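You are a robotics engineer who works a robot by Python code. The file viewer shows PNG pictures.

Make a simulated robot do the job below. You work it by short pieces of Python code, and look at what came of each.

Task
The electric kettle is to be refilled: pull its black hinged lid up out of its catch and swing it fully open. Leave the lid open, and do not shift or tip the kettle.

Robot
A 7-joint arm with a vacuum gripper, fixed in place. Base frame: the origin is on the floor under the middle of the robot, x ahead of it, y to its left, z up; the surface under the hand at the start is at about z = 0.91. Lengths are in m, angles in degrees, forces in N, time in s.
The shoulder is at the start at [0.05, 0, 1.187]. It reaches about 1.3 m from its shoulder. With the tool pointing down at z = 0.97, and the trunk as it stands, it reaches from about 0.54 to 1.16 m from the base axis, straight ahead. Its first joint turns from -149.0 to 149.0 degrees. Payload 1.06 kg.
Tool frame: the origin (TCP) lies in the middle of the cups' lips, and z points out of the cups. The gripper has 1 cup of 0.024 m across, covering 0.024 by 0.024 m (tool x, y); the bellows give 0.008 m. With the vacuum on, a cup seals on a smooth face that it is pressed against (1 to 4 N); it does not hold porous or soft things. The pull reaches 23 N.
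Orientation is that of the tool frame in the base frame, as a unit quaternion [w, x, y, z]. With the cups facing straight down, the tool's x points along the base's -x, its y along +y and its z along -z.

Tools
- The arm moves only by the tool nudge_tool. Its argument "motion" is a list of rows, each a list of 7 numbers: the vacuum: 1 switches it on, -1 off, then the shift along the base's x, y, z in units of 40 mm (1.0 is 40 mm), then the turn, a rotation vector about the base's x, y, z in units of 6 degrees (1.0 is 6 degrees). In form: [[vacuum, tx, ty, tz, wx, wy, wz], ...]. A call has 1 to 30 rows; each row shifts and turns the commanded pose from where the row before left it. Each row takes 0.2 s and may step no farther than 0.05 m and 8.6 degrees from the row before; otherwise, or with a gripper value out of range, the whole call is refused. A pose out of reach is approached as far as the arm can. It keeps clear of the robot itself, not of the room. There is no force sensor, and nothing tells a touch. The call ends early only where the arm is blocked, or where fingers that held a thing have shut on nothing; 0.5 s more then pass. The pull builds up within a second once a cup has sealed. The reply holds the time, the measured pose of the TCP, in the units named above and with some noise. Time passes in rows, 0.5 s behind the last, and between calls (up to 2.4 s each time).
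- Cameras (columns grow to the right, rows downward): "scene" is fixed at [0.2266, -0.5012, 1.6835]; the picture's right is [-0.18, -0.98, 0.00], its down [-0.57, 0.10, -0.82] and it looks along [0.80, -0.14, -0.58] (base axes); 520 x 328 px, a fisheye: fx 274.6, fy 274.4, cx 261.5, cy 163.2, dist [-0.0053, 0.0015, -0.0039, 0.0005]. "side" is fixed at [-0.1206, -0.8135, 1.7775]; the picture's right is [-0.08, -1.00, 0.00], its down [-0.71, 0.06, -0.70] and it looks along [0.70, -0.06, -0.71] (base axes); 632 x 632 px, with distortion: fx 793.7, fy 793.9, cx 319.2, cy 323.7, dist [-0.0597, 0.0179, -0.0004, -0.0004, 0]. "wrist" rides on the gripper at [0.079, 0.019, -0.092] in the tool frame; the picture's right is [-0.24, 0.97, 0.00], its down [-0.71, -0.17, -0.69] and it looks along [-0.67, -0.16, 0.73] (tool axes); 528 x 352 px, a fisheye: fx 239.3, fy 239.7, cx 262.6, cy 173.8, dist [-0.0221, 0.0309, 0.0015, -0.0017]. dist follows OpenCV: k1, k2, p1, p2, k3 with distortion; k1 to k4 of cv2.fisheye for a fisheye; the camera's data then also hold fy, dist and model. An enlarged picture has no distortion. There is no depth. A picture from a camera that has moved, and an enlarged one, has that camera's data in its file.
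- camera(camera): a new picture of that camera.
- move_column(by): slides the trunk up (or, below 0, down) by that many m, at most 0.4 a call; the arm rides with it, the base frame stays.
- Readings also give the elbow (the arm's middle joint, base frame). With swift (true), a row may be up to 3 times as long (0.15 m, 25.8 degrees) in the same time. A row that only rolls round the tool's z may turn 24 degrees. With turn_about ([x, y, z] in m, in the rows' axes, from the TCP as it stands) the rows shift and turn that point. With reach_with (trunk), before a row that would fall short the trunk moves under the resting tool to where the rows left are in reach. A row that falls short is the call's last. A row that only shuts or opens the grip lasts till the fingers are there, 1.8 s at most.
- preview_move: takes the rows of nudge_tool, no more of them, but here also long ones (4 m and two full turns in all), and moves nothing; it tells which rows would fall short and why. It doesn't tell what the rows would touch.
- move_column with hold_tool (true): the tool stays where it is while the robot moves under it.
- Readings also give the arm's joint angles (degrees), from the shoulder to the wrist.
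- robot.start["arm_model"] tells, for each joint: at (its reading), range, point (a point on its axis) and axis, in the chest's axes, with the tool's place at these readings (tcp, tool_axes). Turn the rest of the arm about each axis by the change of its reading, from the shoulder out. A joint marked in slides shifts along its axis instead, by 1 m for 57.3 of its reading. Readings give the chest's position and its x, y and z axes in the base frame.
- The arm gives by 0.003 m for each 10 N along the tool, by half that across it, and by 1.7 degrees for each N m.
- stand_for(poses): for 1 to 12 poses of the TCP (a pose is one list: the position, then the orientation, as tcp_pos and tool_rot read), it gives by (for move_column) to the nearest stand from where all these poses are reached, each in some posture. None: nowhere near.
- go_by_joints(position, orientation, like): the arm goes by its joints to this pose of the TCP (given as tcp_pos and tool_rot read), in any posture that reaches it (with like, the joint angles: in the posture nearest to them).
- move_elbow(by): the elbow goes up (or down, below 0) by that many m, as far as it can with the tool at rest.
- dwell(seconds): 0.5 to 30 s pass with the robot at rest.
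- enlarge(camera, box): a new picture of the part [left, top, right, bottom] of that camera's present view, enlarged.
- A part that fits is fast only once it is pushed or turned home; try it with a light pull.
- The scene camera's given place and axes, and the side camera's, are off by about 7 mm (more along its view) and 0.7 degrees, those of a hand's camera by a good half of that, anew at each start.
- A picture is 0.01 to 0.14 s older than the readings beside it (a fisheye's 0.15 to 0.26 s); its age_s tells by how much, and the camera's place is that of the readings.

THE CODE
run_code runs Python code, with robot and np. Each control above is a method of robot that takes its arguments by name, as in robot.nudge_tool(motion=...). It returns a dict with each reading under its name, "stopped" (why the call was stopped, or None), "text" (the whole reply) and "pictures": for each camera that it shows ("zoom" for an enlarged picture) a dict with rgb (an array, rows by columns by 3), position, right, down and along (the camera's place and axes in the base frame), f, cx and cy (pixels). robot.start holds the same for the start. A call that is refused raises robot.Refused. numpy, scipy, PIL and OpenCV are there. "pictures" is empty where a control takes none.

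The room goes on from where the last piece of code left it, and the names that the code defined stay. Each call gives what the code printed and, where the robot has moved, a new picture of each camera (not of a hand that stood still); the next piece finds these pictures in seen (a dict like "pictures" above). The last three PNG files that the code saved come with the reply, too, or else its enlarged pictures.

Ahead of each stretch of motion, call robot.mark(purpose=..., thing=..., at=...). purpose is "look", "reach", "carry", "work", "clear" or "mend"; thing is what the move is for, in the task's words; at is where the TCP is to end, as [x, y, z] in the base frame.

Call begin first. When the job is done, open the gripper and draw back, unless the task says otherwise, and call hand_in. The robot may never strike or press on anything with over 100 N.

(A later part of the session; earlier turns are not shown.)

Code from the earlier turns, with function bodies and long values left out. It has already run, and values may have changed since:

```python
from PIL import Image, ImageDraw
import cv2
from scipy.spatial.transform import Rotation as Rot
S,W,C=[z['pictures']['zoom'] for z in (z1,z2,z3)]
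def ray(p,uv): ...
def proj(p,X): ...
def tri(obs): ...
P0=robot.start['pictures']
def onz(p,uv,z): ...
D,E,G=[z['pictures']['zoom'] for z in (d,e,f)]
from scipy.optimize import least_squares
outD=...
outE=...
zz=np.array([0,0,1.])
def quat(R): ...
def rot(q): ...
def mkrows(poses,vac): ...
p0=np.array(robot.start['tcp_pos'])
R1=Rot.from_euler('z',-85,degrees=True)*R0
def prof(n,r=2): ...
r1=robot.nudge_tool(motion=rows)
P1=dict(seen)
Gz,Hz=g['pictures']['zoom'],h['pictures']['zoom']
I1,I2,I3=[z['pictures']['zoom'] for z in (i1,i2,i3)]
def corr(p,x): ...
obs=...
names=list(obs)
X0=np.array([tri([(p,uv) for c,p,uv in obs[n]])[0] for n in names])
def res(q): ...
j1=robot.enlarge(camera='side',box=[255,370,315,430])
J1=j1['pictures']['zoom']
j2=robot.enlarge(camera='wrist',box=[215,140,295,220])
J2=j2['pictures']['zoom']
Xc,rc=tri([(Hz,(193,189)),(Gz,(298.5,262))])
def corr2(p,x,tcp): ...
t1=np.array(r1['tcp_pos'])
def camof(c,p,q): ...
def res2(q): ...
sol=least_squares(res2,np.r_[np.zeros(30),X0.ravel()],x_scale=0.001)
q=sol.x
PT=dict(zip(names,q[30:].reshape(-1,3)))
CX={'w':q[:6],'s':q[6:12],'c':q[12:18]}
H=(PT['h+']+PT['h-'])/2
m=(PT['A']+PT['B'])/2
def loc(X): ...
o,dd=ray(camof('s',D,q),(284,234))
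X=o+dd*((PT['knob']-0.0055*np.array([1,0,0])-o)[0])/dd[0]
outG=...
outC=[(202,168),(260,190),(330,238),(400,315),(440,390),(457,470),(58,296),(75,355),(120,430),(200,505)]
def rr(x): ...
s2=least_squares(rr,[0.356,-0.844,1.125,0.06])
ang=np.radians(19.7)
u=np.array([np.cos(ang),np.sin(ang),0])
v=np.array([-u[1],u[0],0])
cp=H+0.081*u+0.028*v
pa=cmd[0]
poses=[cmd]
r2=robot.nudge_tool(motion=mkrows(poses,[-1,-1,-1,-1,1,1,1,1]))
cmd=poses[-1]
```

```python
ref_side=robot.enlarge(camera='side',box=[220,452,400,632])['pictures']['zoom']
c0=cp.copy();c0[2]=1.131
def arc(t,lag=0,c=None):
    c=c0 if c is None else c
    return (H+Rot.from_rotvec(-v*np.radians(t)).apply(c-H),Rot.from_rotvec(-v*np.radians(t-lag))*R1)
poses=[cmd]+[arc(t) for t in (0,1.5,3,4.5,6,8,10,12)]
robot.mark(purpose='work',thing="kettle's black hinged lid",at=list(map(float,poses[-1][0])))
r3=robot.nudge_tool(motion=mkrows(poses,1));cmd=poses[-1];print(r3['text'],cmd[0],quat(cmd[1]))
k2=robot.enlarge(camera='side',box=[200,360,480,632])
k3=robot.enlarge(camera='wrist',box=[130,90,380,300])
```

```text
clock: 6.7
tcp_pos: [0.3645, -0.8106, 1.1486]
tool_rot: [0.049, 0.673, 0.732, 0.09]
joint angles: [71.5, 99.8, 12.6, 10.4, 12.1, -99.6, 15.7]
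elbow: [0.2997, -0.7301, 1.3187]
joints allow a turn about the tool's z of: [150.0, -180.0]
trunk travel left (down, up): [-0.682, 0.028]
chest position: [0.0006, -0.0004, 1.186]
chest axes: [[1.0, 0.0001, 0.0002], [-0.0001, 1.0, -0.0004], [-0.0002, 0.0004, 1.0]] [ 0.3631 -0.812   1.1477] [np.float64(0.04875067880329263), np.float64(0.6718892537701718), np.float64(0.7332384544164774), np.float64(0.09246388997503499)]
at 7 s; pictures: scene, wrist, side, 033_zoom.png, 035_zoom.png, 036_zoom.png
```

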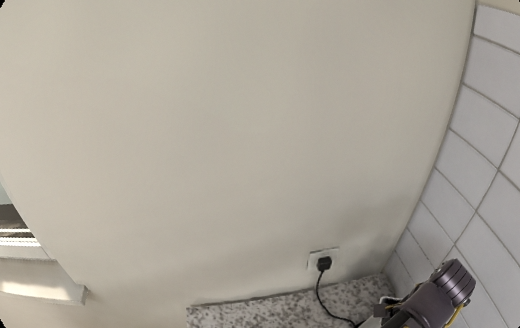

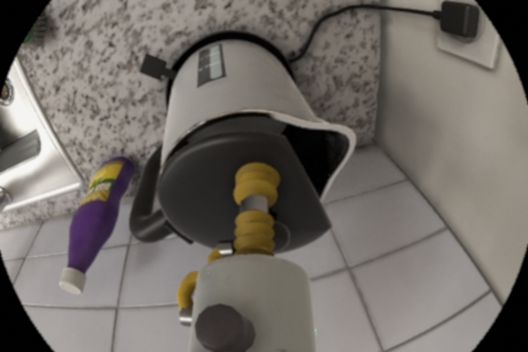

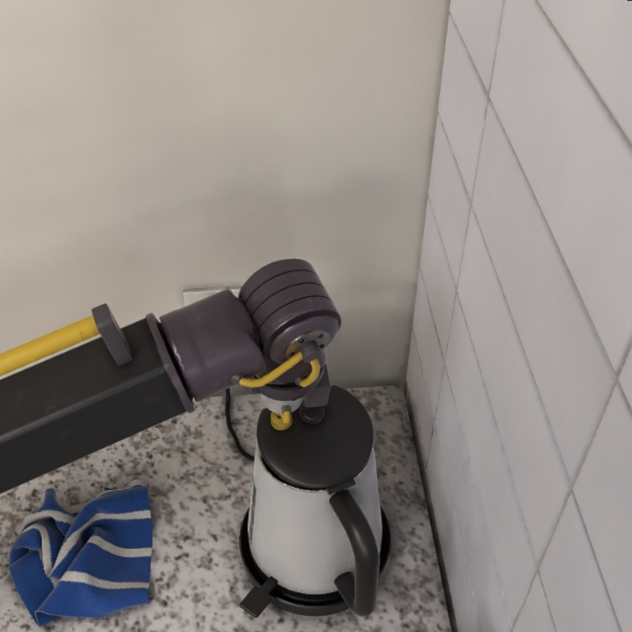

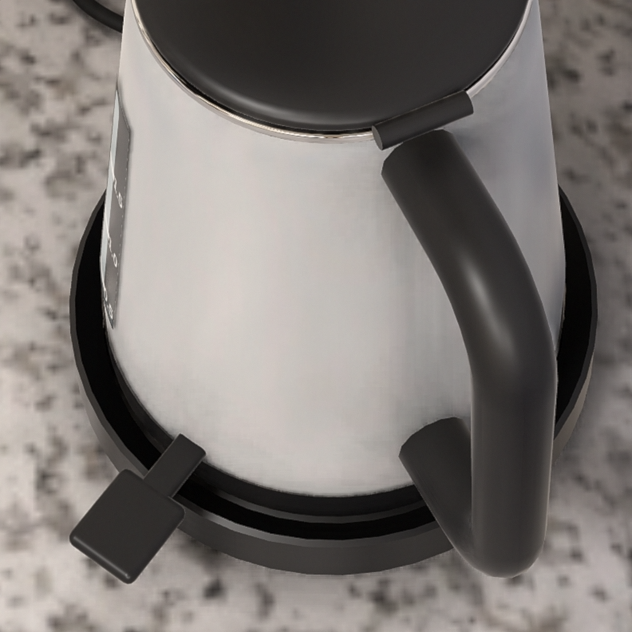

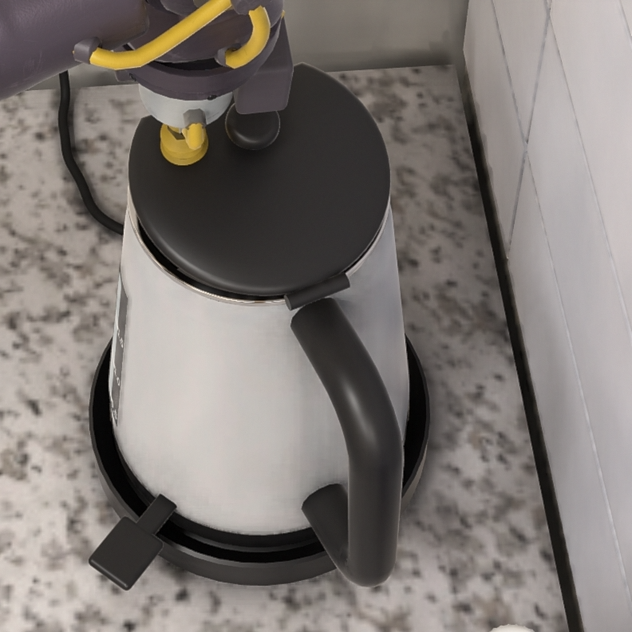

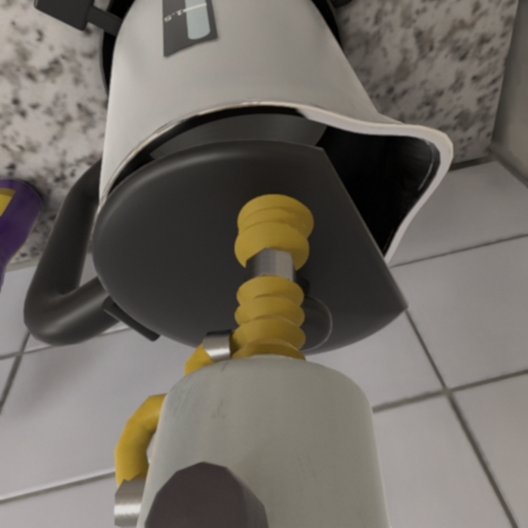

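```python
ref_w=k3['pictures']['zoom']
def shift(a,b,c,r=40,m=30):
    ga,gb=[cv2.GaussianBlur(cv2.cvtColor(x['rgb'],cv2.COLOR_RGB2GRAY).astype(np.float32),(0,0),1) for x in (a,b)]
    gb=cv2.copyMakeBorder(gb,m,m,m,m,cv2.BORDER_REPLICATE)
    T=ga[c[1]-r:c[1]+r,c[0]-r:c[0]+r];S_=gb[c[1]-r:c[1]+r+2*m,c[0]-r:c[0]+r+2*m]
    M=cv2.matchTemplate(S_,T,cv2.TM_CCOEFF_NORMED);_,mx,_,l=cv2.minMaxLoc(M);return (l[0]-m,l[1]-m,round(mx,2))
def check():
    s=robot.enlarge(camera='side',box=[220,452,400,632])['pictures']['zoom']
    w=robot.enlarge(camera='wrist',box=[130,90,380,300])['pictures']['zoom']
    print('side px (0.3mm): hinge',shift(ref_side,s,(400,160),30),'gauge',shift(ref_side,s,(122,110),25),'lever',shift(ref_side,s,(180,455),30),'handle',shift(ref_side,s,(425,445),35))
    print('wrist px: hinge',shift(ref_w,w,(150,335),14),'cornerA',shift(ref_w,w,(400,308),16),'cup',shift(ref_w,w,(275,210),40))
    return s,w
poses=[cmd]+[arc(12+53*s) for s in prof(14)[1:]]
robot.mark(purpose='work',thing="kettle's black hinged lid",at=list(map(float,poses[-1][0])))
r4=robot.nudge_tool(motion=mkrows(poses,1));cmd=poses[-1];print(r4['text'],cmd[0],np.array(quat(cmd[1])))
s4,w4=check()
```

```text
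clock: 9.9
tcp_pos: [0.3174, -0.8271, 1.202]
tool_rot: [0.254, 0.571, 0.62, 0.475]
joint angles: [83.5, 96.2, 13.0, 10.9, 65.9, -104.1, 14.8]
elbow: [0.1399, -0.7892, 1.2722]
joints allow a turn about the tool's z of: [150.0, -180.0]
trunk travel left (down, up): [-0.682, 0.028]
chest position: [0.0006, -0.0004, 1.186]
chest axes: [[1.0, -0.0001, 0.0002], [0.0001, 1.0, -0.0004], [-0.0002, 0.0004, 1.0]] [ 0.3155 -0.8291  1.1998] [0.2506 0.5698 0.6218 0.4753]
side px (0.3mm): hinge (5, 26, 0.64) gauge (0, 18, 0.56) lever (-25, 30, 0.39) handle (-30, -16, 0.6)
wrist px: hinge (-1, 1, 0.99) cornerA (-1, 0, 0.96) cup (2, 0, 0.94)
at 10 s; pictures: scene, wrist, side, 039_zoom.png, 040_zoom.png
```

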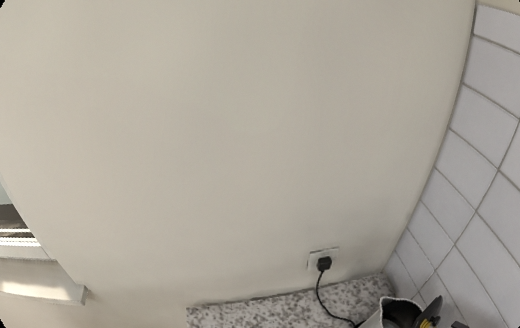

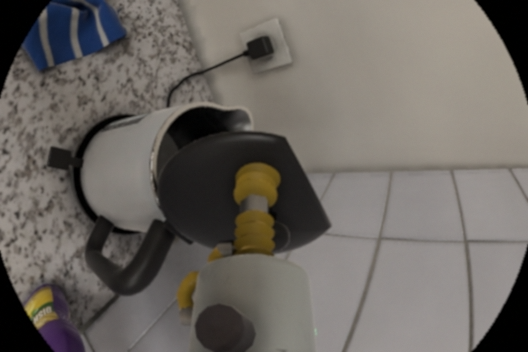

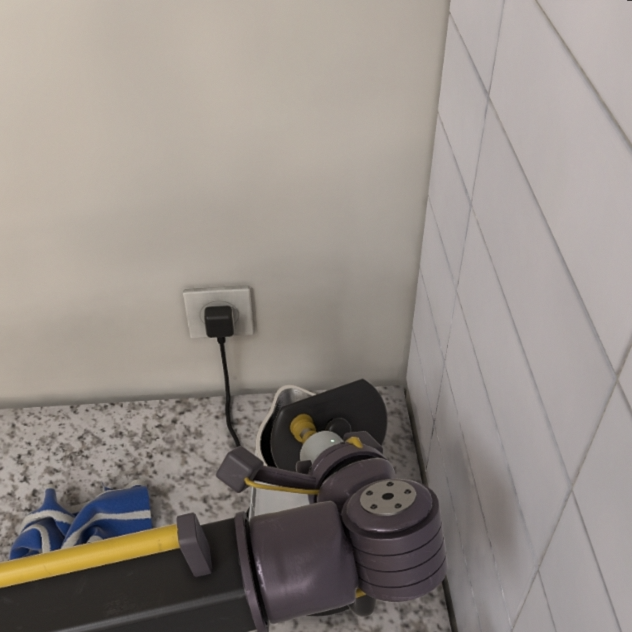

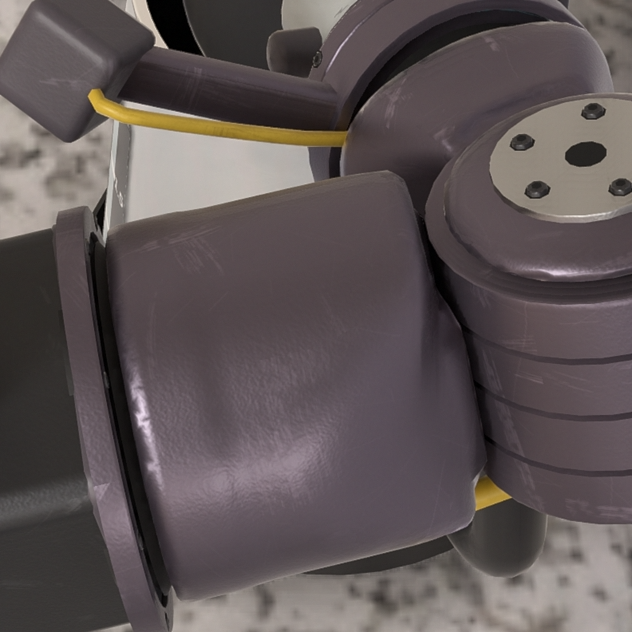

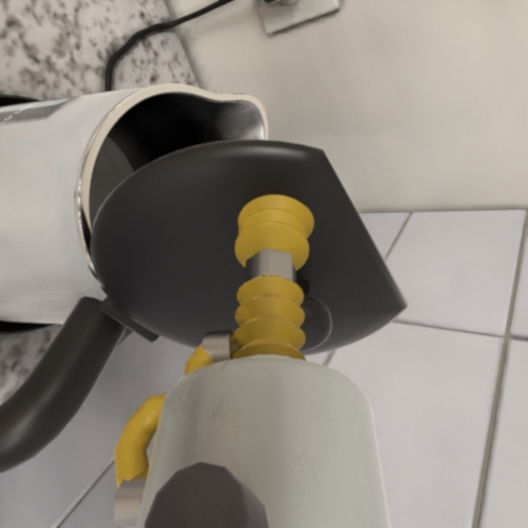

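```python
def check():
    s=robot.enlarge(camera='side',box=[230,370,400,540])['pictures']['zoom']
    c_=robot.enlarge(camera='scene',box=[360,268,440,328])['pictures']['zoom']
    w=robot.enlarge(camera='wrist',box=[130,90,380,300])['pictures']['zoom']
    print('spout side px (0.28mm)',shift(S,s,(200,72),22),'scene px (0.6mm)',shift(C,c_,(128,220),24))
    print('wrist px: hinge',shift(ref_w,w,(150,335),14),'cornerA',shift(ref_w,w,(400,308),16),'cup',shift(ref_w,w,(275,210),40))
    return s,c_,w
s4,c4,w4=check()
def online(p,uv,X,dv):
    o,dd=ray(p,uv);t=np.linalg.lstsq(np.c_[dv,-dd],o-X,rcond=None)[0];return t[0],np.linalg.norm(X+t[0]*dv-o-t[1]*dd)
s0=corr(P0['side'],CX['s'])
W0=np.array([0.2125,-0.9158,1.5048]);a6=np.array([-0.9845,-0.1756,0])
print('fitting end',online(s0,(491,279),W0,a6),'plate',online(s0,(484,269),W0,a6))
s1=corr(P1['side'],CX['s']);W1=t1+0.193*zz;a6=np.array([-np.sin(np.radians(68.5)),-np.cos(np.radians(68.5)),0])
print('fitting end',online(s1,(296,281),W1,a6),'plate',online(s1,(291,272),W1,a6))
c1=corr(P1['scene'],CX['c'])
print(proj(c1,[W1+a6*k for k in (0,.04,.05,.06,.07)]))
im=Image.fromarray(P1['scene']['rgb']).crop((400,215,490,305)).resize((720,720),Image.BICUBIC);dr=ImageDraw.Draw(im)
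for x,y in proj(c1,[W1+a6*k for k in (-.04,0,.04,.05,.06,.07)]):
    x,y=(x+.5-400)*8,(y+.5-215)*8;dr.ellipse([x-3,y-3,x+3,y+3],fill='red')
im.save('w.png')
Image.fromarray(np.hstack([cv2.resize(x['rgb'],(600,600)) for x in (s4,c4)])).save('chk.png')
for t in (80,85,90,95,100):
    p,R=arc(t);print(t,p-0.193*R.apply(zz))
```

```text
spout side px (0.28mm) (1, 0, 0.62) scene px (0.6mm) (1, -1, 0.98)
wrist px: hinge (-1, 1, 0.99) cornerA (-1, 0, 0.96) cup (2, 0, 0.94)
fitting end (np.float64(0.04335397891378483), np.float64(0.0005838412782008498)) plate (np.float64(0.03506576602693244), np.float64(0.00025064569010445055))
fitting end (np.float64(0.04353491983196358), np.float64(0.0013650891414165223)) plate (np.float64(0.03274390319755105), np.float64(0.00222618358288666))
[[444.6445 256.395 ]
 [462.7882 271.4911]
 [467.2696 275.2712]
 [471.7196 279.0462]
 [476.1334 282.8122]]
80 [ 0.117  -0.9001  1.2377]
85 [ 0.1082 -0.9033  1.2213]
90 [ 0.1009 -0.9059  1.2041]
95 [ 0.0949 -0.908   1.1863]
100 [ 0.0905 -0.9096  1.168 ]
at 10 s; pictures: w.png, chk.png
```

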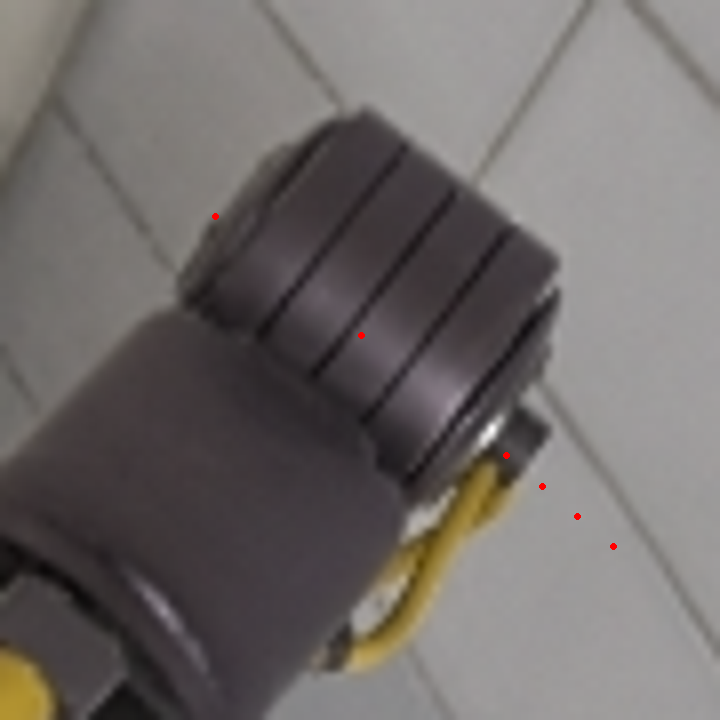

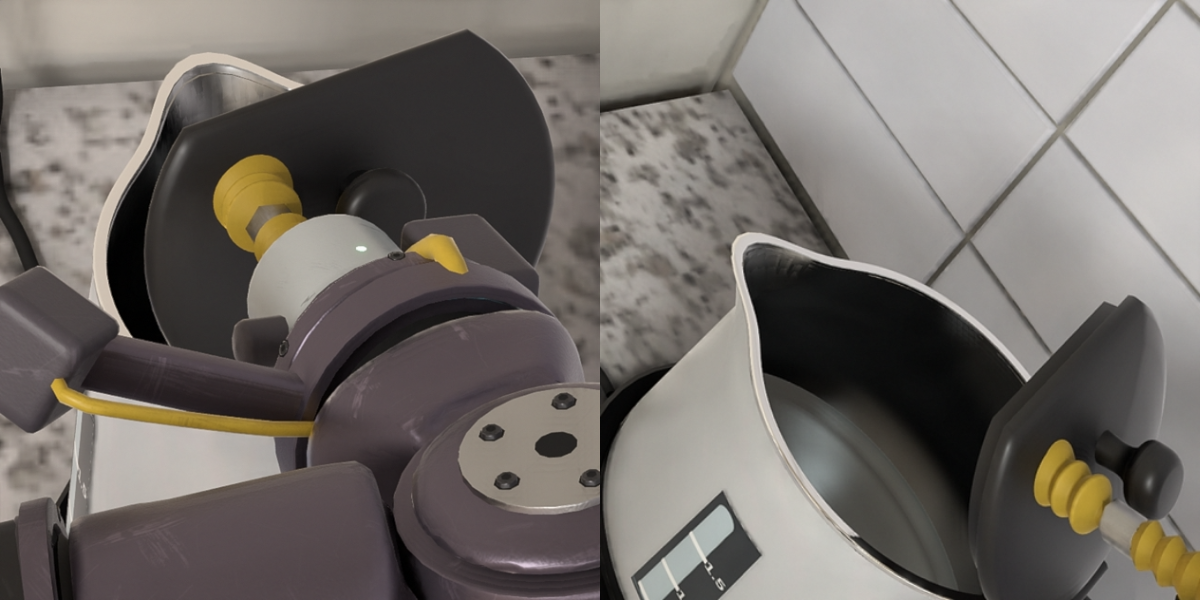

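```python
def swing(t0,t1,n,l0=0,l1=0):
    global cmd
    poses=[cmd]+[arc(t0+(t1-t0)*s,l0+(l1-l0)*s) for s in prof(n,1)[1:]]
    robot.mark(purpose='work',thing="kettle's black hinged lid",at=list(map(float,poses[-1][0])))
    r=robot.nudge_tool(motion=mkrows(poses,1));cmd=poses[-1];print(r['text'],cmd[0],np.array(quat(cmd[1])));return r
r5=swing(65,82,6)
s5,c5,w5=check()
```

```text
clock: 11.4
tcp_pos: [0.2948, -0.8359, 1.2067]
tool_rot: [0.308, 0.511, 0.557, 0.578]
joint angles: [85.9, 93.1, 13.1, 11.1, 82.3, -105.5, 15.5]
elbow: [0.1091, -0.8009, 1.2274]
joints allow a turn about the tool's z of: [150.0, -180.0]
trunk travel left (down, up): [-0.682, 0.028]
chest position: [0.0007, -0.0004, 1.186]
chest axes: [[1.0, 0.0, 0.0001], [0.0, 1.0, -0.0004], [-0.0001, 0.0004, 1.0]] [ 0.2933 -0.837   1.2044] [0.306  0.5099 0.5564 0.5803]
spout side px (0.28mm) (1, 0, 0.72) scene px (0.6mm) (1, -1, 0.97)
wrist px: hinge (-1, -1, 0.98) cornerA (0, 1, 0.96) cup (2, 0, 0.93)
at 11 s; pictures: scene, wrist, side, 046_zoom.png, 047_zoom.png, 048_zoom.png
```

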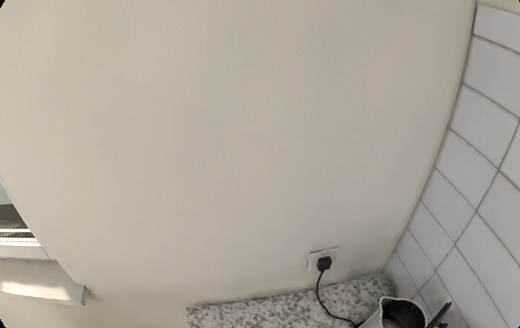

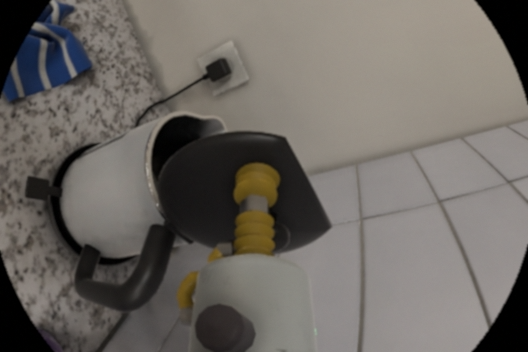

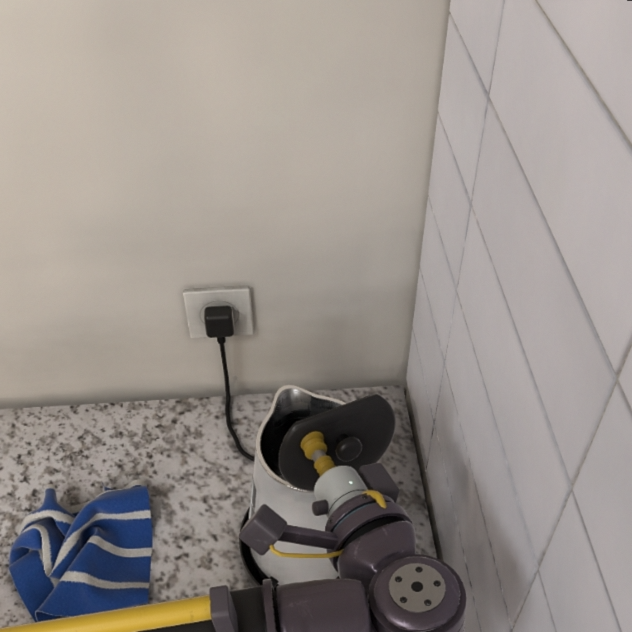

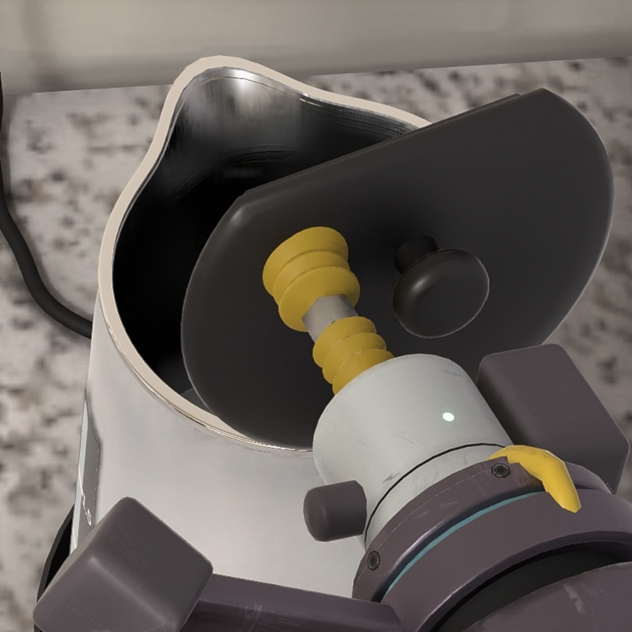

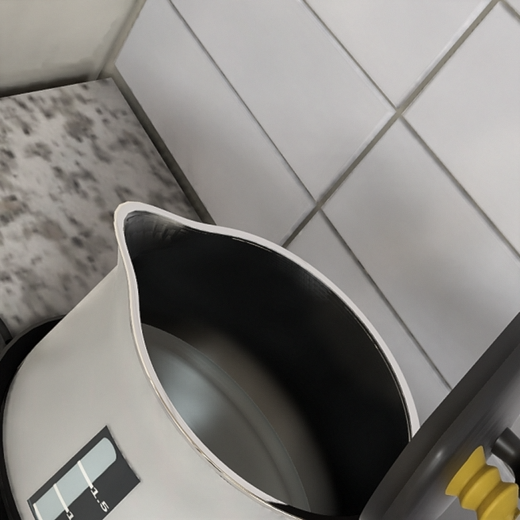

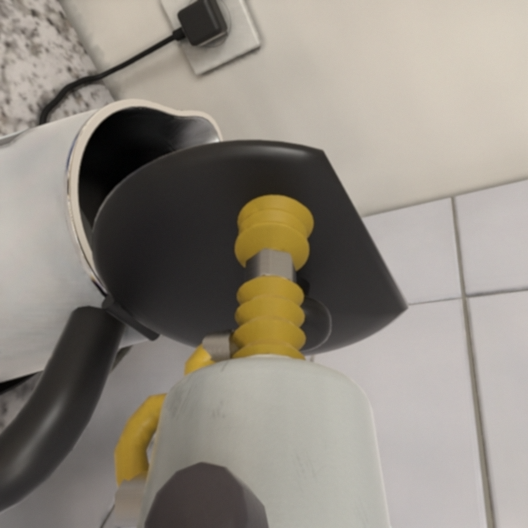

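```python
r6=swing(82,92,5)
s6,c6,w6=check()
print('vs 82deg: spout',shift(s5,s6,(205,80),35),'rim',shift(s5,s6,(120,330),30))
```

```text
clock: 12.9
tcp_pos: [0.2811, -0.8393, 1.208]
tool_rot: [0.337, 0.469, 0.514, 0.634]
joint angles: [86.9, 91.0, 13.3, 11.2, 92.1, -106.5, 16.1]
elbow: [0.0925, -0.8069, 1.1997]
joints allow a turn about the tool's z of: [150.0, -180.0]
trunk travel left (down, up): [-0.682, 0.028]
chest position: [0.0006, -0.0001, 1.186]
chest axes: [[1.0, 0.0, 0.0001], [0.0, 1.0, -0.0007], [-0.0001, 0.0007, 1.0]] [ 0.2799 -0.8418  1.2037] [0.3355 0.4693 0.5122 0.6363]
spout side px (0.28mm) (-5, 13, 0.79) scene px (0.6mm) (13, 14, 0.96)
wrist px: hinge (-7, 20, 0.94) cornerA (-6, -12, 0.96) cup (6, -8, 0.9)
vs 82deg: spout (-6, 13, 0.97) rim (2, 23, 0.98)
at 13 s; pictures: scene, wrist, side, 051_zoom.png, 052_zoom.png, 053_zoom.png
```

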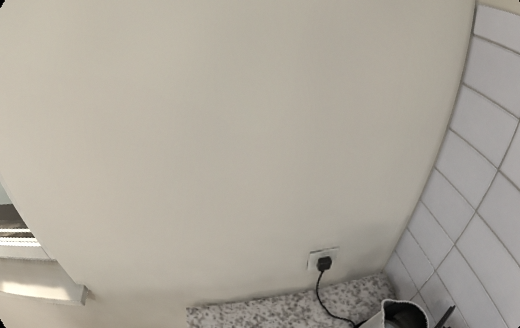

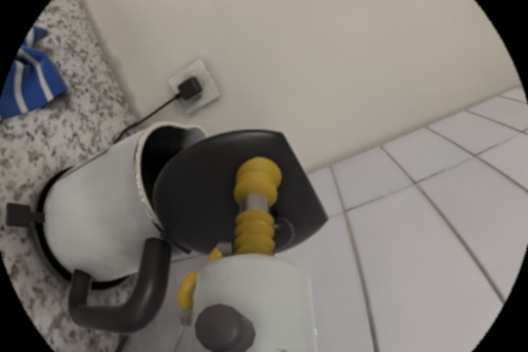

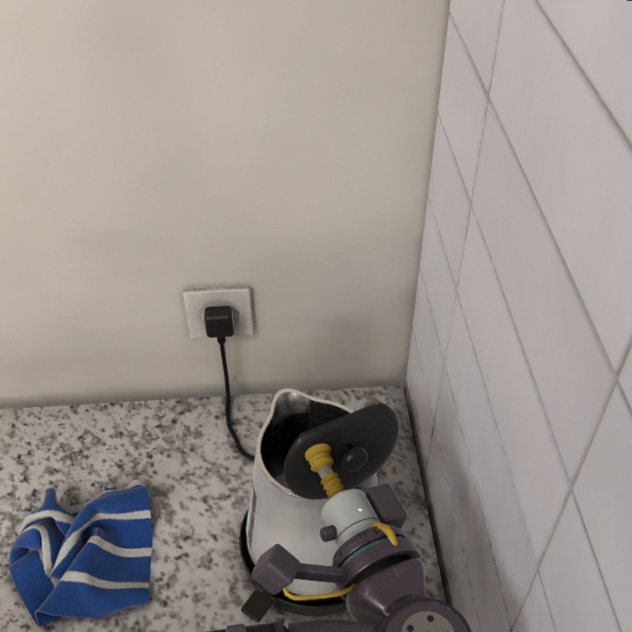

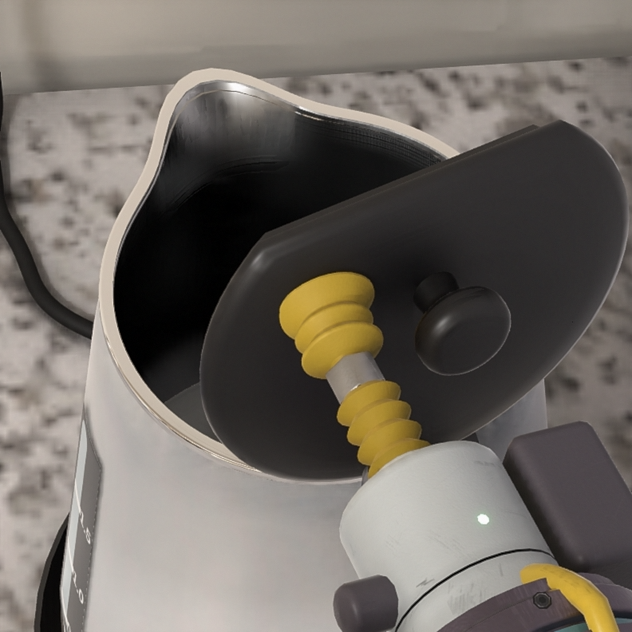

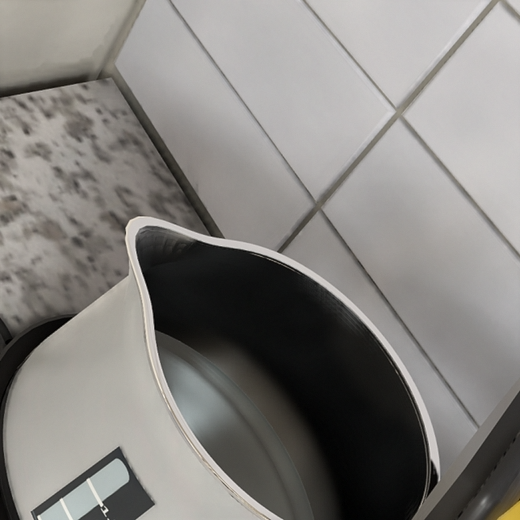

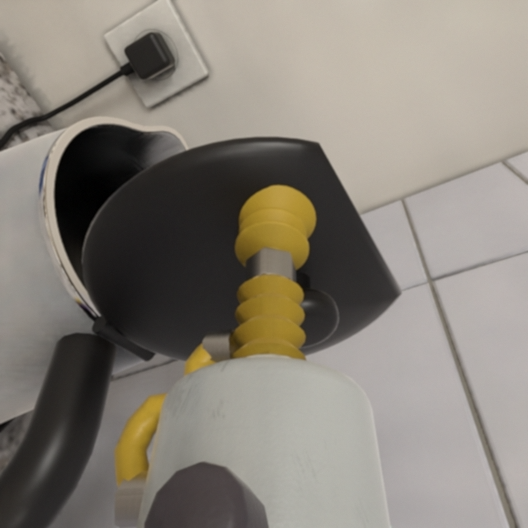

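```python
# fit the kettle's rigid displacement from rim features, and the lid's angle on it
cs,cc=corr(s5,CX['s']),corr(c5,CX['c'])
ob=[]
for cam,a_,b_,pts in ((cs,s5,s6,[(205,70)]),(cc,c5,c6,[(128,215)])):
    for uv in pts:
        sh=shift(a_,b_,uv,30);ob.append((cam,onz(cam,uv,1.122),np.array(uv)+sh[:2],0));print(sh)
sh=shift(c5,c6,(100,462),35);print(sh)
o,dd=ray(cc,(100,462));ts=np.linspace(.5,.9,800);Xs=o+ts[:,None]*dd;i=np.argmax(np.hypot(Xs[:,0]-.356,Xs[:,1]+.844)<0.066);ob.append((cc,Xs[i],np.array((100,462))+sh[:2],0));print(Xs[i])
def lidpt(n,t): return H+Rot.from_rotvec(-v*np.radians(t)).apply(PT[n]-H)
for n,uv5,uv6 in (('A',(543,88),(562,121)),('B',(243,194),(264,233))):
    X=lidpt(n,82);print(n,proj(cs,X),uv5);ob.append((cs,X,proj(cs,X)[0]+np.array(uv6)-uv5,1))
B0=np.array([.356,-.844,.935])
def mv(X,x,l):
    if l: X=H+Rot.from_rotvec(-v*x[6]).apply(X-H)
    return B0+x[:3]+Rot.from_rotvec(x[3:6]).apply(X-B0)
cw5,cw6=corr(w5,CX['w']),corr(w6,CX['w'])
for n,sh,l in (('h-',(-6,21),0),('A',(-6,-13),1)):
    X=lidpt(n,82);ob.append((cw6,X,proj(cw5,X)[0]+sh,l))
def rs(x):
    r=[]
    for cam,X,uv,l in ob: r+=list((proj(cam,mv(X,x,l))[0]-uv)/(3 if cam is cw6 else 1))
    r+=[x[0]/.003,x[1]/.003,(x[2]-0.075*np.hypot(x[3],x[4]))/.0005]
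    return r
so=least_squares(rs,np.ones(7)*1e-3);print(so.cost,so.x[:3],np.degrees(so.x[3:]))
```

```text
(-6, 13, 0.96)
(12, 15, 0.96)
(11, 18, 0.91)
[ 0.3528 -0.7782  1.0445]
A [[542.1399  99.6668]] (543, 88)
B [[239.0524 207.3392]] (243, 194)
4.1704580546721495 [-0.0024  0.0037  0.0032] [ 1.1916 -2.0538  1.6769 -0.2509]
at 13 s; pictures: none, as the robot has not moved
```

```python
poses=[cmd]+[arc(t) for t in (90.8,88.8,86.8,85,83.6,82.6,82)]
robot.mark(purpose='mend',thing="electric kettle, set level with its lid at the stop",at=list(map(float,poses[-1][0])))
r7=robot.nudge_tool(motion=mkrows(poses,1));cmd=poses[-1];print(r7['text'])
s7,c7,w7=check()
print('vs 82deg: spout',shift(s5,s7,(205,80),35),'rim',shift(s5,s7,(120,330),30),'lid',shift(s5,s7,(543,95),30))
```

```text
clock: 14.4
tcp_pos: [0.2922, -0.8355, 1.2073]
tool_rot: [0.306, 0.51, 0.556, 0.581]
joint angles: [86.0, 93.0, 13.2, 11.1, 82.7, -105.9, 15.7]
elbow: [0.1066, -0.8009, 1.2282]
joints allow a turn about the tool's z of: [150.0, -180.0]
trunk travel left (down, up): [-0.682, 0.028]
chest position: [0.0004, -0.0002, 1.186]
chest axes: [[1.0, -0.0003, 0.0003], [0.0003, 1.0, -0.0006], [-0.0003, 0.0006, 1.0]]
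spout side px (0.28mm) (-21, 9, 0.77) scene px (0.6mm) (-7, 7, 0.96)
wrist px: hinge (0, 1, 0.94) cornerA (-2, -10, 0.97) cup (4, -2, 0.91)
vs 82deg: spout (-21, 8, 0.98) rim (-12, 5, 0.99) lid (-4, -2, 0.98)
at 14 s; pictures: scene, wrist, side, 056_zoom.png, 057_zoom.png, 058_zoom.png
```

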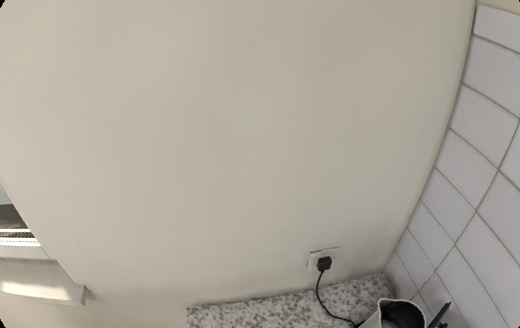

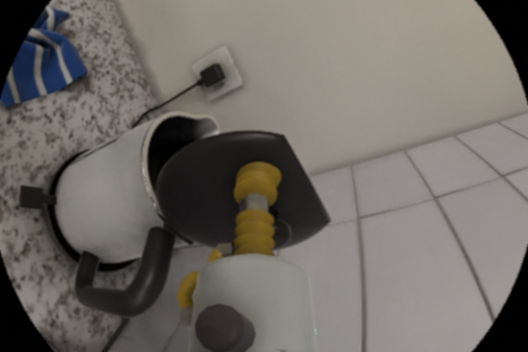

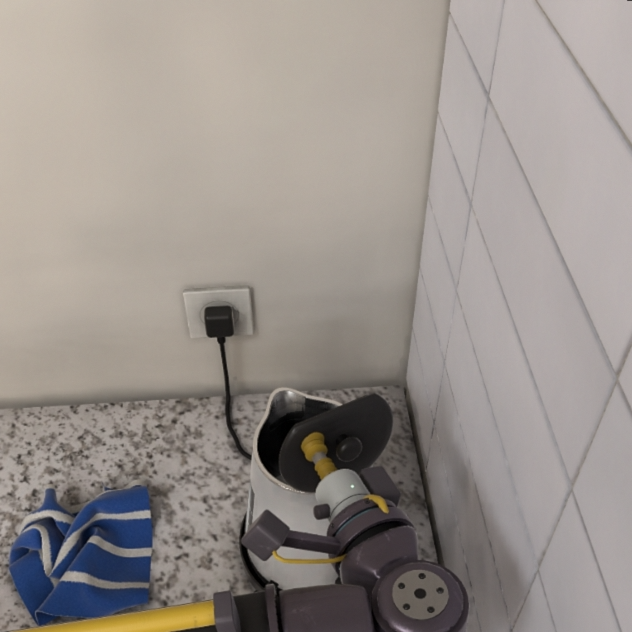

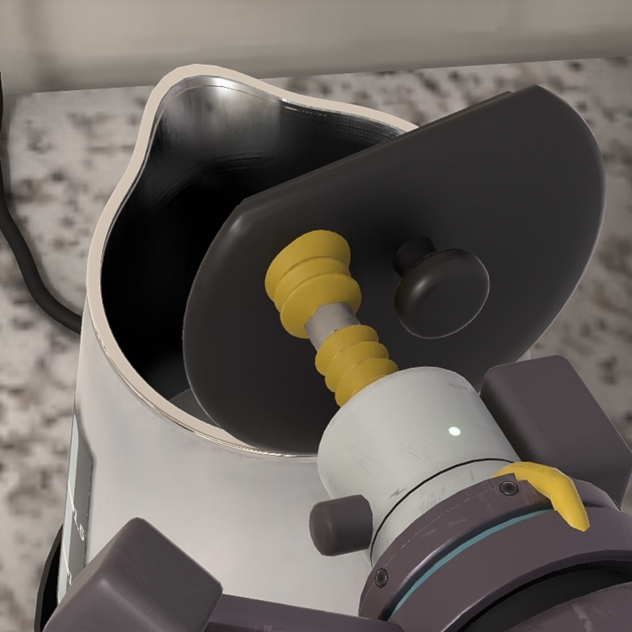

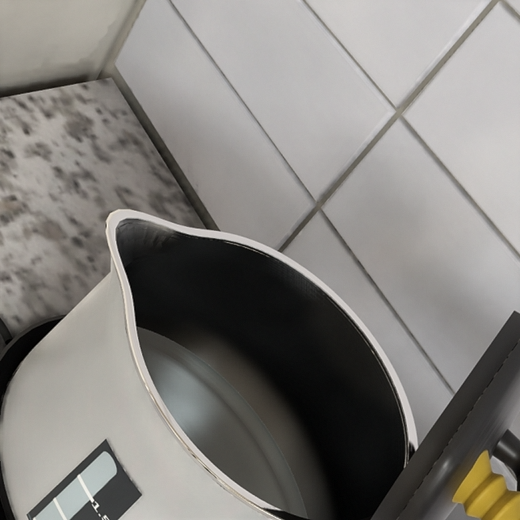

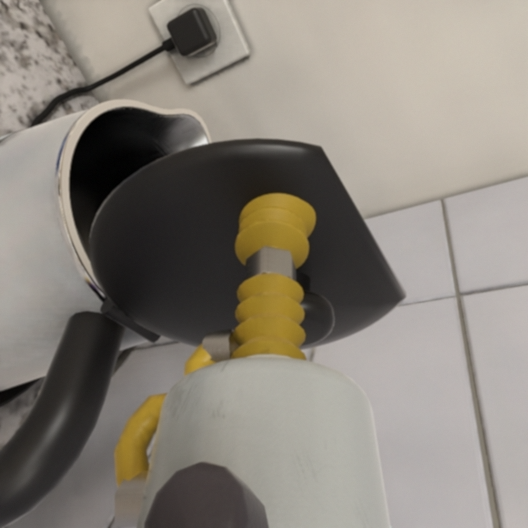

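```python
def fitk(s6,c6,w6,cor):
    ob=[]
    for cam,a_,b_,pts in ((cs,s5,s6,[(205,70)]),(cc,c5,c6,[(128,215)])):
        for uv in pts:
            sh=shift(a_,b_,uv,30);ob.append((cam,onz(cam,uv,1.122),np.array(uv)+sh[:2],0,1));print(sh)
    sh=shift(c5,c6,(100,462),35);print(sh);ob.append((cc,Xs[i],np.array((100,462))+sh[:2],0,1))
    sh=shift(s5,s6,(130,330),50);print(sh);ob.append((cs,onz(cs,(120,330),1.122),np.array((120,330))+sh[:2],0,2))
    for n,uv5,uv6 in (('A',(543,88),cor[0]),('B',(243,194),cor[1])):
        X=lidpt(n,82);ob.append((cs,X,proj(cs,X)[0]+np.array(uv6)-uv5,1,1))
    sh=shift(s5,s6,(445,290),48);print('knob',sh);X=lidpt('knob',82);ob.append((cs,X,proj(cs,X)[0]+sh[:2],1,1))
    def rs(x):
        r=[]
        for cam,X,uv,l,sg in ob: r+=list((proj(cam,mv(X,x,l))[0]-uv)/sg)
        r+=[x[0]/.005,x[1]/.005,(x[2]-0.075*np.hypot(x[3],x[4]))/.0005]
        return r
    so=least_squares(rs,np.ones(7)*1e-3);print(so.cost,'shift',so.x[:3],'rot, lid',np.degrees(so.x[3:]));return so.x
s7,c7,w7=check()
x7=fitk(s7,c7,w7,[(537,85),(243,198)])
m1=robot.enlarge(camera='wrist',box=[10,110,210,320])
m2=robot.enlarge(camera='side',box=[200,360,480,632])
Image.fromarray(np.hstack([cv2.resize(r['pictures']['wrist']['rgb'][90:330,0:240],(720,720),interpolation=cv2.INTER_CUBIC) for r in (r5,r7)])).save('cmp.png') if r5['pictures'] else None
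```

```text
spout side px (0.28mm) (-21, 9, 0.77) scene px (0.6mm) (-7, 7, 0.96)
wrist px: hinge (0, 1, 0.94) cornerA (-2, -10, 0.97) cup (4, -2, 0.91)
(-21, 8, 0.99)
(-8, 7, 0.95)
(0, 14, 0.99)
(-12, 5, 0.99)
knob (1, 1, 0.97)
4.470572353296371 shift [-0.0046  0.0041  0.0013] rot, lid [0.1241 0.9524 2.0662 1.7038]
at 14 s; pictures: 062_zoom.png, 063_zoom.png, 064_zoom.png
```

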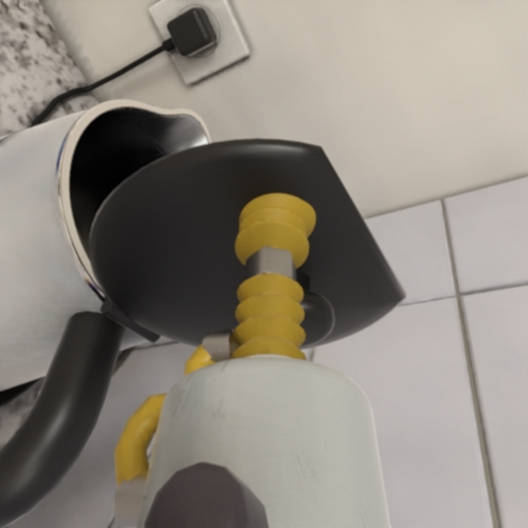

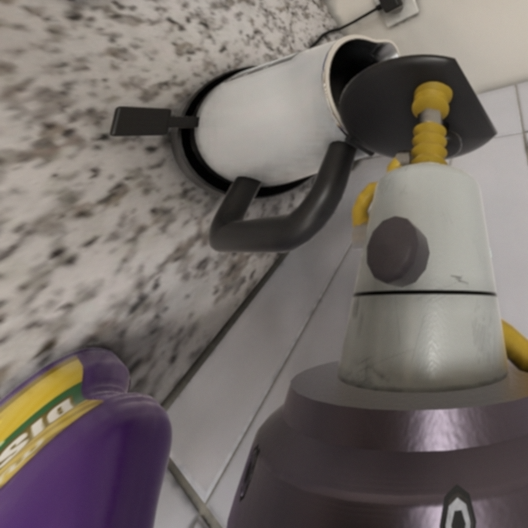

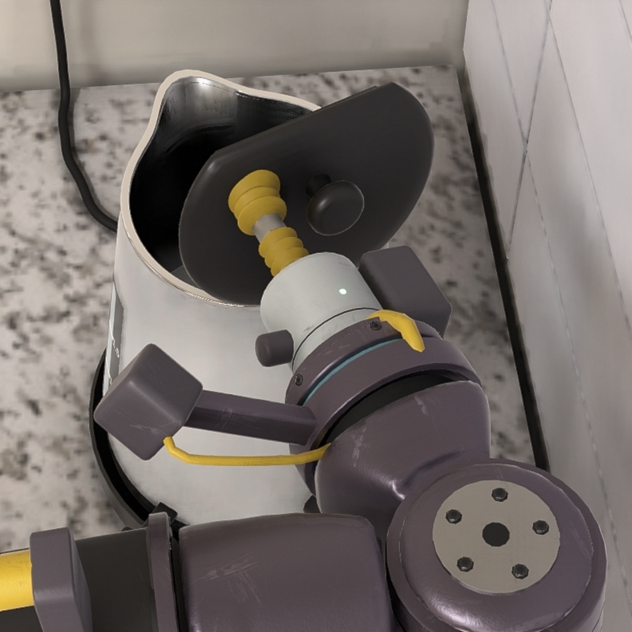

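```python
dl=-0.0022*u+0.0012*v-0.0018*zz
poses=[cmd,(cmd[0]+dl*.5,cmd[1]),(cmd[0]+dl,cmd[1]),(cmd[0]+dl,cmd[1]),(cmd[0]+dl,cmd[1])]
robot.mark(purpose='clear',thing="kettle's black hinged lid",at=list(map(float,poses[-1][0])))
r8=robot.nudge_tool(motion=mkrows(poses,[1,1,-1,-1]));cmd=poses[-1];print(r8['text'])
s8,c8,w8=check()
print('vs before: spout',shift(s7,s8,(190,85),35),'rim',shift(s7,s8,(110,335),30),'lid',shift(s7,s8,(537,95),30))
```

```text
clock: 15.6
tcp_pos: [0.2927, -0.8366, 1.204]
tool_rot: [0.306, 0.51, 0.556, 0.581]
joint angles: [86.1, 92.7, 13.1, 11.1, 82.6, -105.9, 15.4]
elbow: [0.1072, -0.7967, 1.2268]
joints allow a turn about the tool's z of: [150.0, -180.0]
trunk travel left (down, up): [-0.682, 0.028]
chest position: [-0.002, -0.0008, 1.1866]
chest axes: [[1.0, 0.0, 0.0], [0.0, 1.0, 0.0003], [0.0, -0.0003, 1.0]]
spout side px (0.28mm) (-21, 9, 0.77) scene px (0.6mm) (-7, 7, 0.96)
wrist px: hinge (9, -4, 0.95) cornerA (8, -15, 0.97) cup (2, -12, 0.91)
vs before: spout (0, 0, 1.0) rim (0, 1, 1.0) lid (-1, -1, 1.0)
at 16 s; pictures: scene, wrist, side, 066_zoom.png, 067_zoom.png, 068_zoom.png
```

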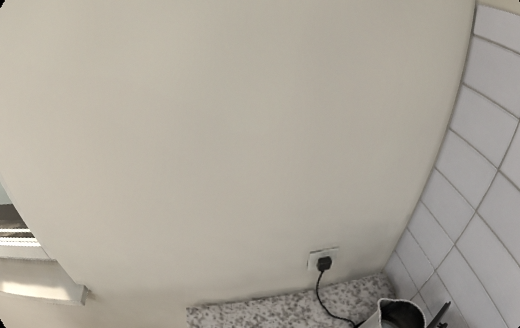

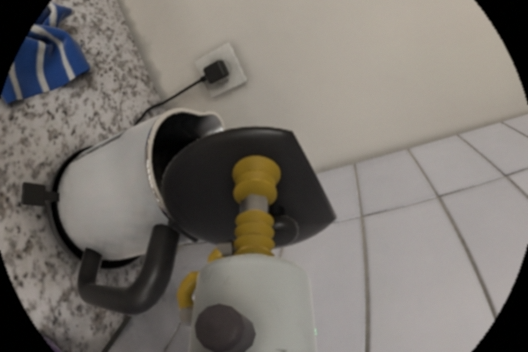

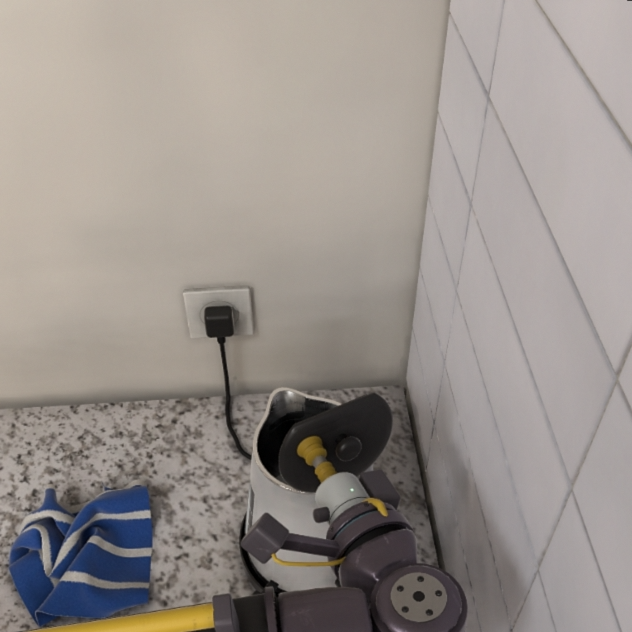

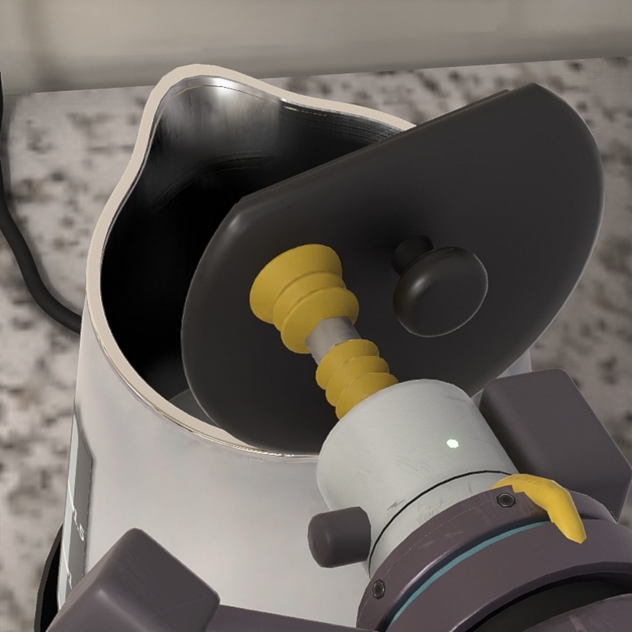

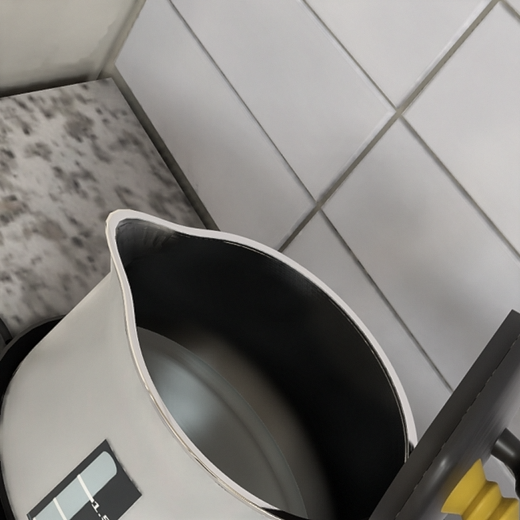

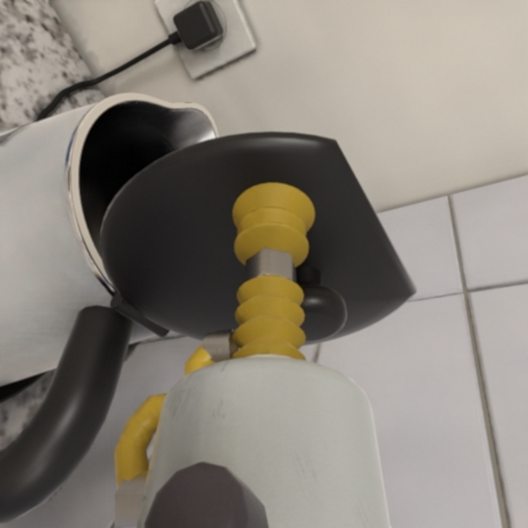

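```python
def subshift(a,b,c,r=30,m=45):
    ga,gb=[cv2.GaussianBlur(cv2.cvtColor(x['rgb'],cv2.COLOR_RGB2GRAY).astype(np.float32),(0,0),1) for x in (a,b)]
    return shift(a,b,c,r,m)
def state(s,c,w,cor,wc,level):
    cw=corr(w,CX['w']);ob=[]
    for cam,a_,b_,uv in ((cs,s5,s,(205,70)),(cc,c5,c,(128,215))):
        sh=shift(a_,b_,uv,30);ob.append((cam,onz(cam,uv,1.122),np.array(uv)+sh[:2],0,1))
    sh=shift(c5,c,(100,462),35);ob.append((cc,Xs[i],np.array((100,462))+sh[:2],0,1))
    sh=shift(s5,s,(130,330),50);ob.append((cs,onz(cs,(120,330),1.122),np.array((120,330))+sh[:2],0,2))
    for n,uv5,uv6 in (('A',(543,88),cor[0]),('B',(243,194),cor[1])):
        X=lidpt(n,82);ob.append((cs,X,proj(cs,X)[0]+np.array(uv6)-uv5,1,1))
    sh=shift(s5,s,(445,290),48,45);X=lidpt('knob',82);ob.append((cs,X,proj(cs,X)[0]+sh[:2],1,1))
    # wrist view, with its own free small pose error, tied down by the wall socket and tiles
    wob=[]
    for n,uv,l in (('h-',(153,337),0),('A',(400,308),1),('B',(320,153),1)):
        sh=shift(w5,w,uv,14,30);X=lidpt(n,82);wob.append((X,proj(cw5,X)[0]+sh[:2],l))
    def rs(x):
        r=[]
        for cam,X,uv,l,sg in ob: r+=list((proj(cam,mv(X,x,l))[0]-uv)/sg)
        cw_=corr2(cw,x[7:13],cmd[0])
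        for X,uv,l in wob: r+=list(proj(cw_,mv(X,x,l))[0]-uv)
        r+=list(x[7:10]/.001)+list(x[10:13]/np.radians(.25))
        r+=[(x[2]-0.075*np.hypot(x[3],x[4]))/.001]
        if level: r+=[x[3]/1e-4,x[4]/1e-4,x[2]/1e-4]
        return r
    so=least_squares(rs,np.ones(13)*1e-3);print(round(so.cost,1),'shift',so.x[:3],'rot, lid',np.degrees(so.x[3:7]))
state(s6,c6,w6,[(562,121),(264,233)],False)
for lv in (False,True): state(s8,c8,w8,[(535,84),(241,197)],lv)
n1=robot.enlarge(camera='scene',box=[345,270,465,328])
n2=robot.enlarge(camera='wrist',box=[15,130,135,290])
n3=robot.enlarge(camera='side',box=[220,452,400,632])
```

```text
Traceback (most recent call last):
  File "code20", line 28, in <module>
    state(s6,c6,w6,[(562,121),(264,233)],False)
    ~~~~~^^^^^^^^^^^^^^^^^^^^^^^^^^^^^^^^^^^^^^
TypeError: state() missing 1 required positional argument: 'level'
at 16 s; pictures: none, as the robot has not moved
```

```python
state(s6,c6,w6,[(562,121),(264,233)],None,False)
for lv in (False,True): state(s8,c8,w8,[(535,84),(241,197)],None,lv)
n1=robot.enlarge(camera='scene',box=[345,270,465,328])
n2=robot.enlarge(camera='wrist',box=[15,130,135,290])
n3=robot.enlarge(camera='side',box=[220,452,400,632])
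```

```text
12.7 shift [-0.0025  0.004   0.0034] rot, lid [ 1.2298 -2.0002  1.6169 -0.0024]
11.1 shift [-0.0024  0.0049  0.0004] rot, lid [ 0.4519  0.1631  2.3226 -0.5744]
17.0 shift [-0.0014  0.003   0.    ] rot, lid [ 0.0007  0.0004  2.5411 -0.5043]
at 16 s; pictures: 070_zoom.png, 071_zoom.png, 072_zoom.png
```

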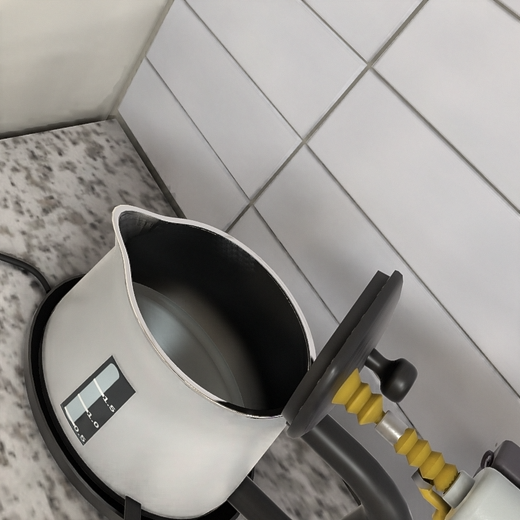

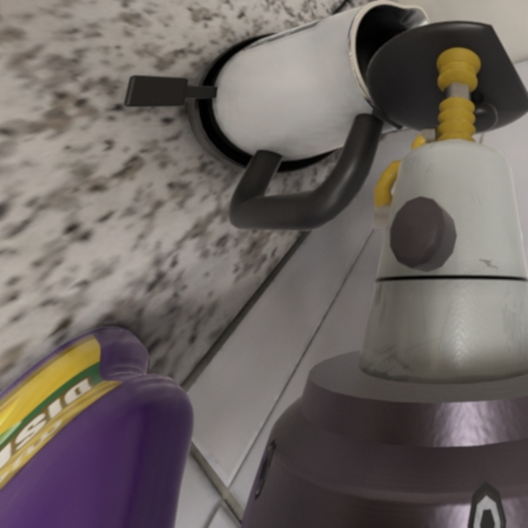

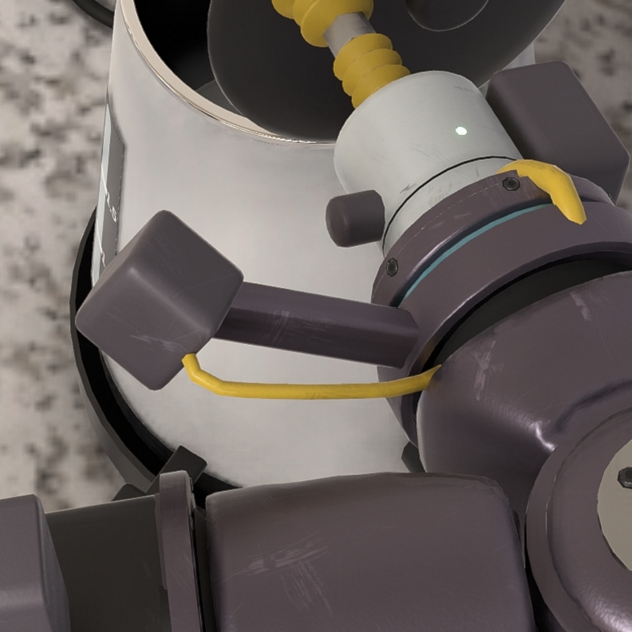

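```python
tz=cmd[1].apply(zz)
poses=[(cmd[0]-0.085*s*tz+s**2*np.array([0,0.025,0.03]),cmd[1]) for s in prof(7)]
print(poses[-1][0]-0.193*tz)
robot.mark(purpose='clear',thing="kettle's black hinged lid",at=list(map(float,poses[-1][0])))
r9=robot.nudge_tool(motion=mkrows(poses,-1));cmd=poses[-1];print(r9['text'])
s9=robot.enlarge(camera='side',box=[230,370,400,540])['pictures']['zoom']
print('vs release: spout',shift(s8,s9,(190,85),35),'lid',shift(s8,s9,(537,95),30),'knob',shift(s8,s9,(445,290),48))
o1=robot.enlarge(camera='side',box=[200,360,480,632])
o2=robot.enlarge(camera='scene',box=[345,270,465,328])
```

```text
[ 0.0316 -0.9044  1.2713]
clock: 17.4
tcp_pos: [0.2122, -0.8399, 1.2454]
tool_rot: [0.306, 0.51, 0.555, 0.581]
joint angles: [91.1, 95.4, 13.2, 11.3, 83.7, -111.2, 17.5]
elbow: [0.035, -0.8034, 1.2623]
joints allow a turn about the tool's z of: [150.0, -20.0]
trunk travel left (down, up): [-0.682, 0.028]
chest position: [-0.002, -0.0006, 1.1867]
chest axes: [[1.0, 0.0, 0.0], [0.0, 1.0, 0.0001], [0.0, -0.0001, 1.0]]
vs release: spout (0, 0, 1.0) lid (0, 0, 1.0) knob (0, 0, 0.97)
at 17 s; pictures: scene, wrist, side, 074_zoom.png, 075_zoom.png, 076_zoom.png
```

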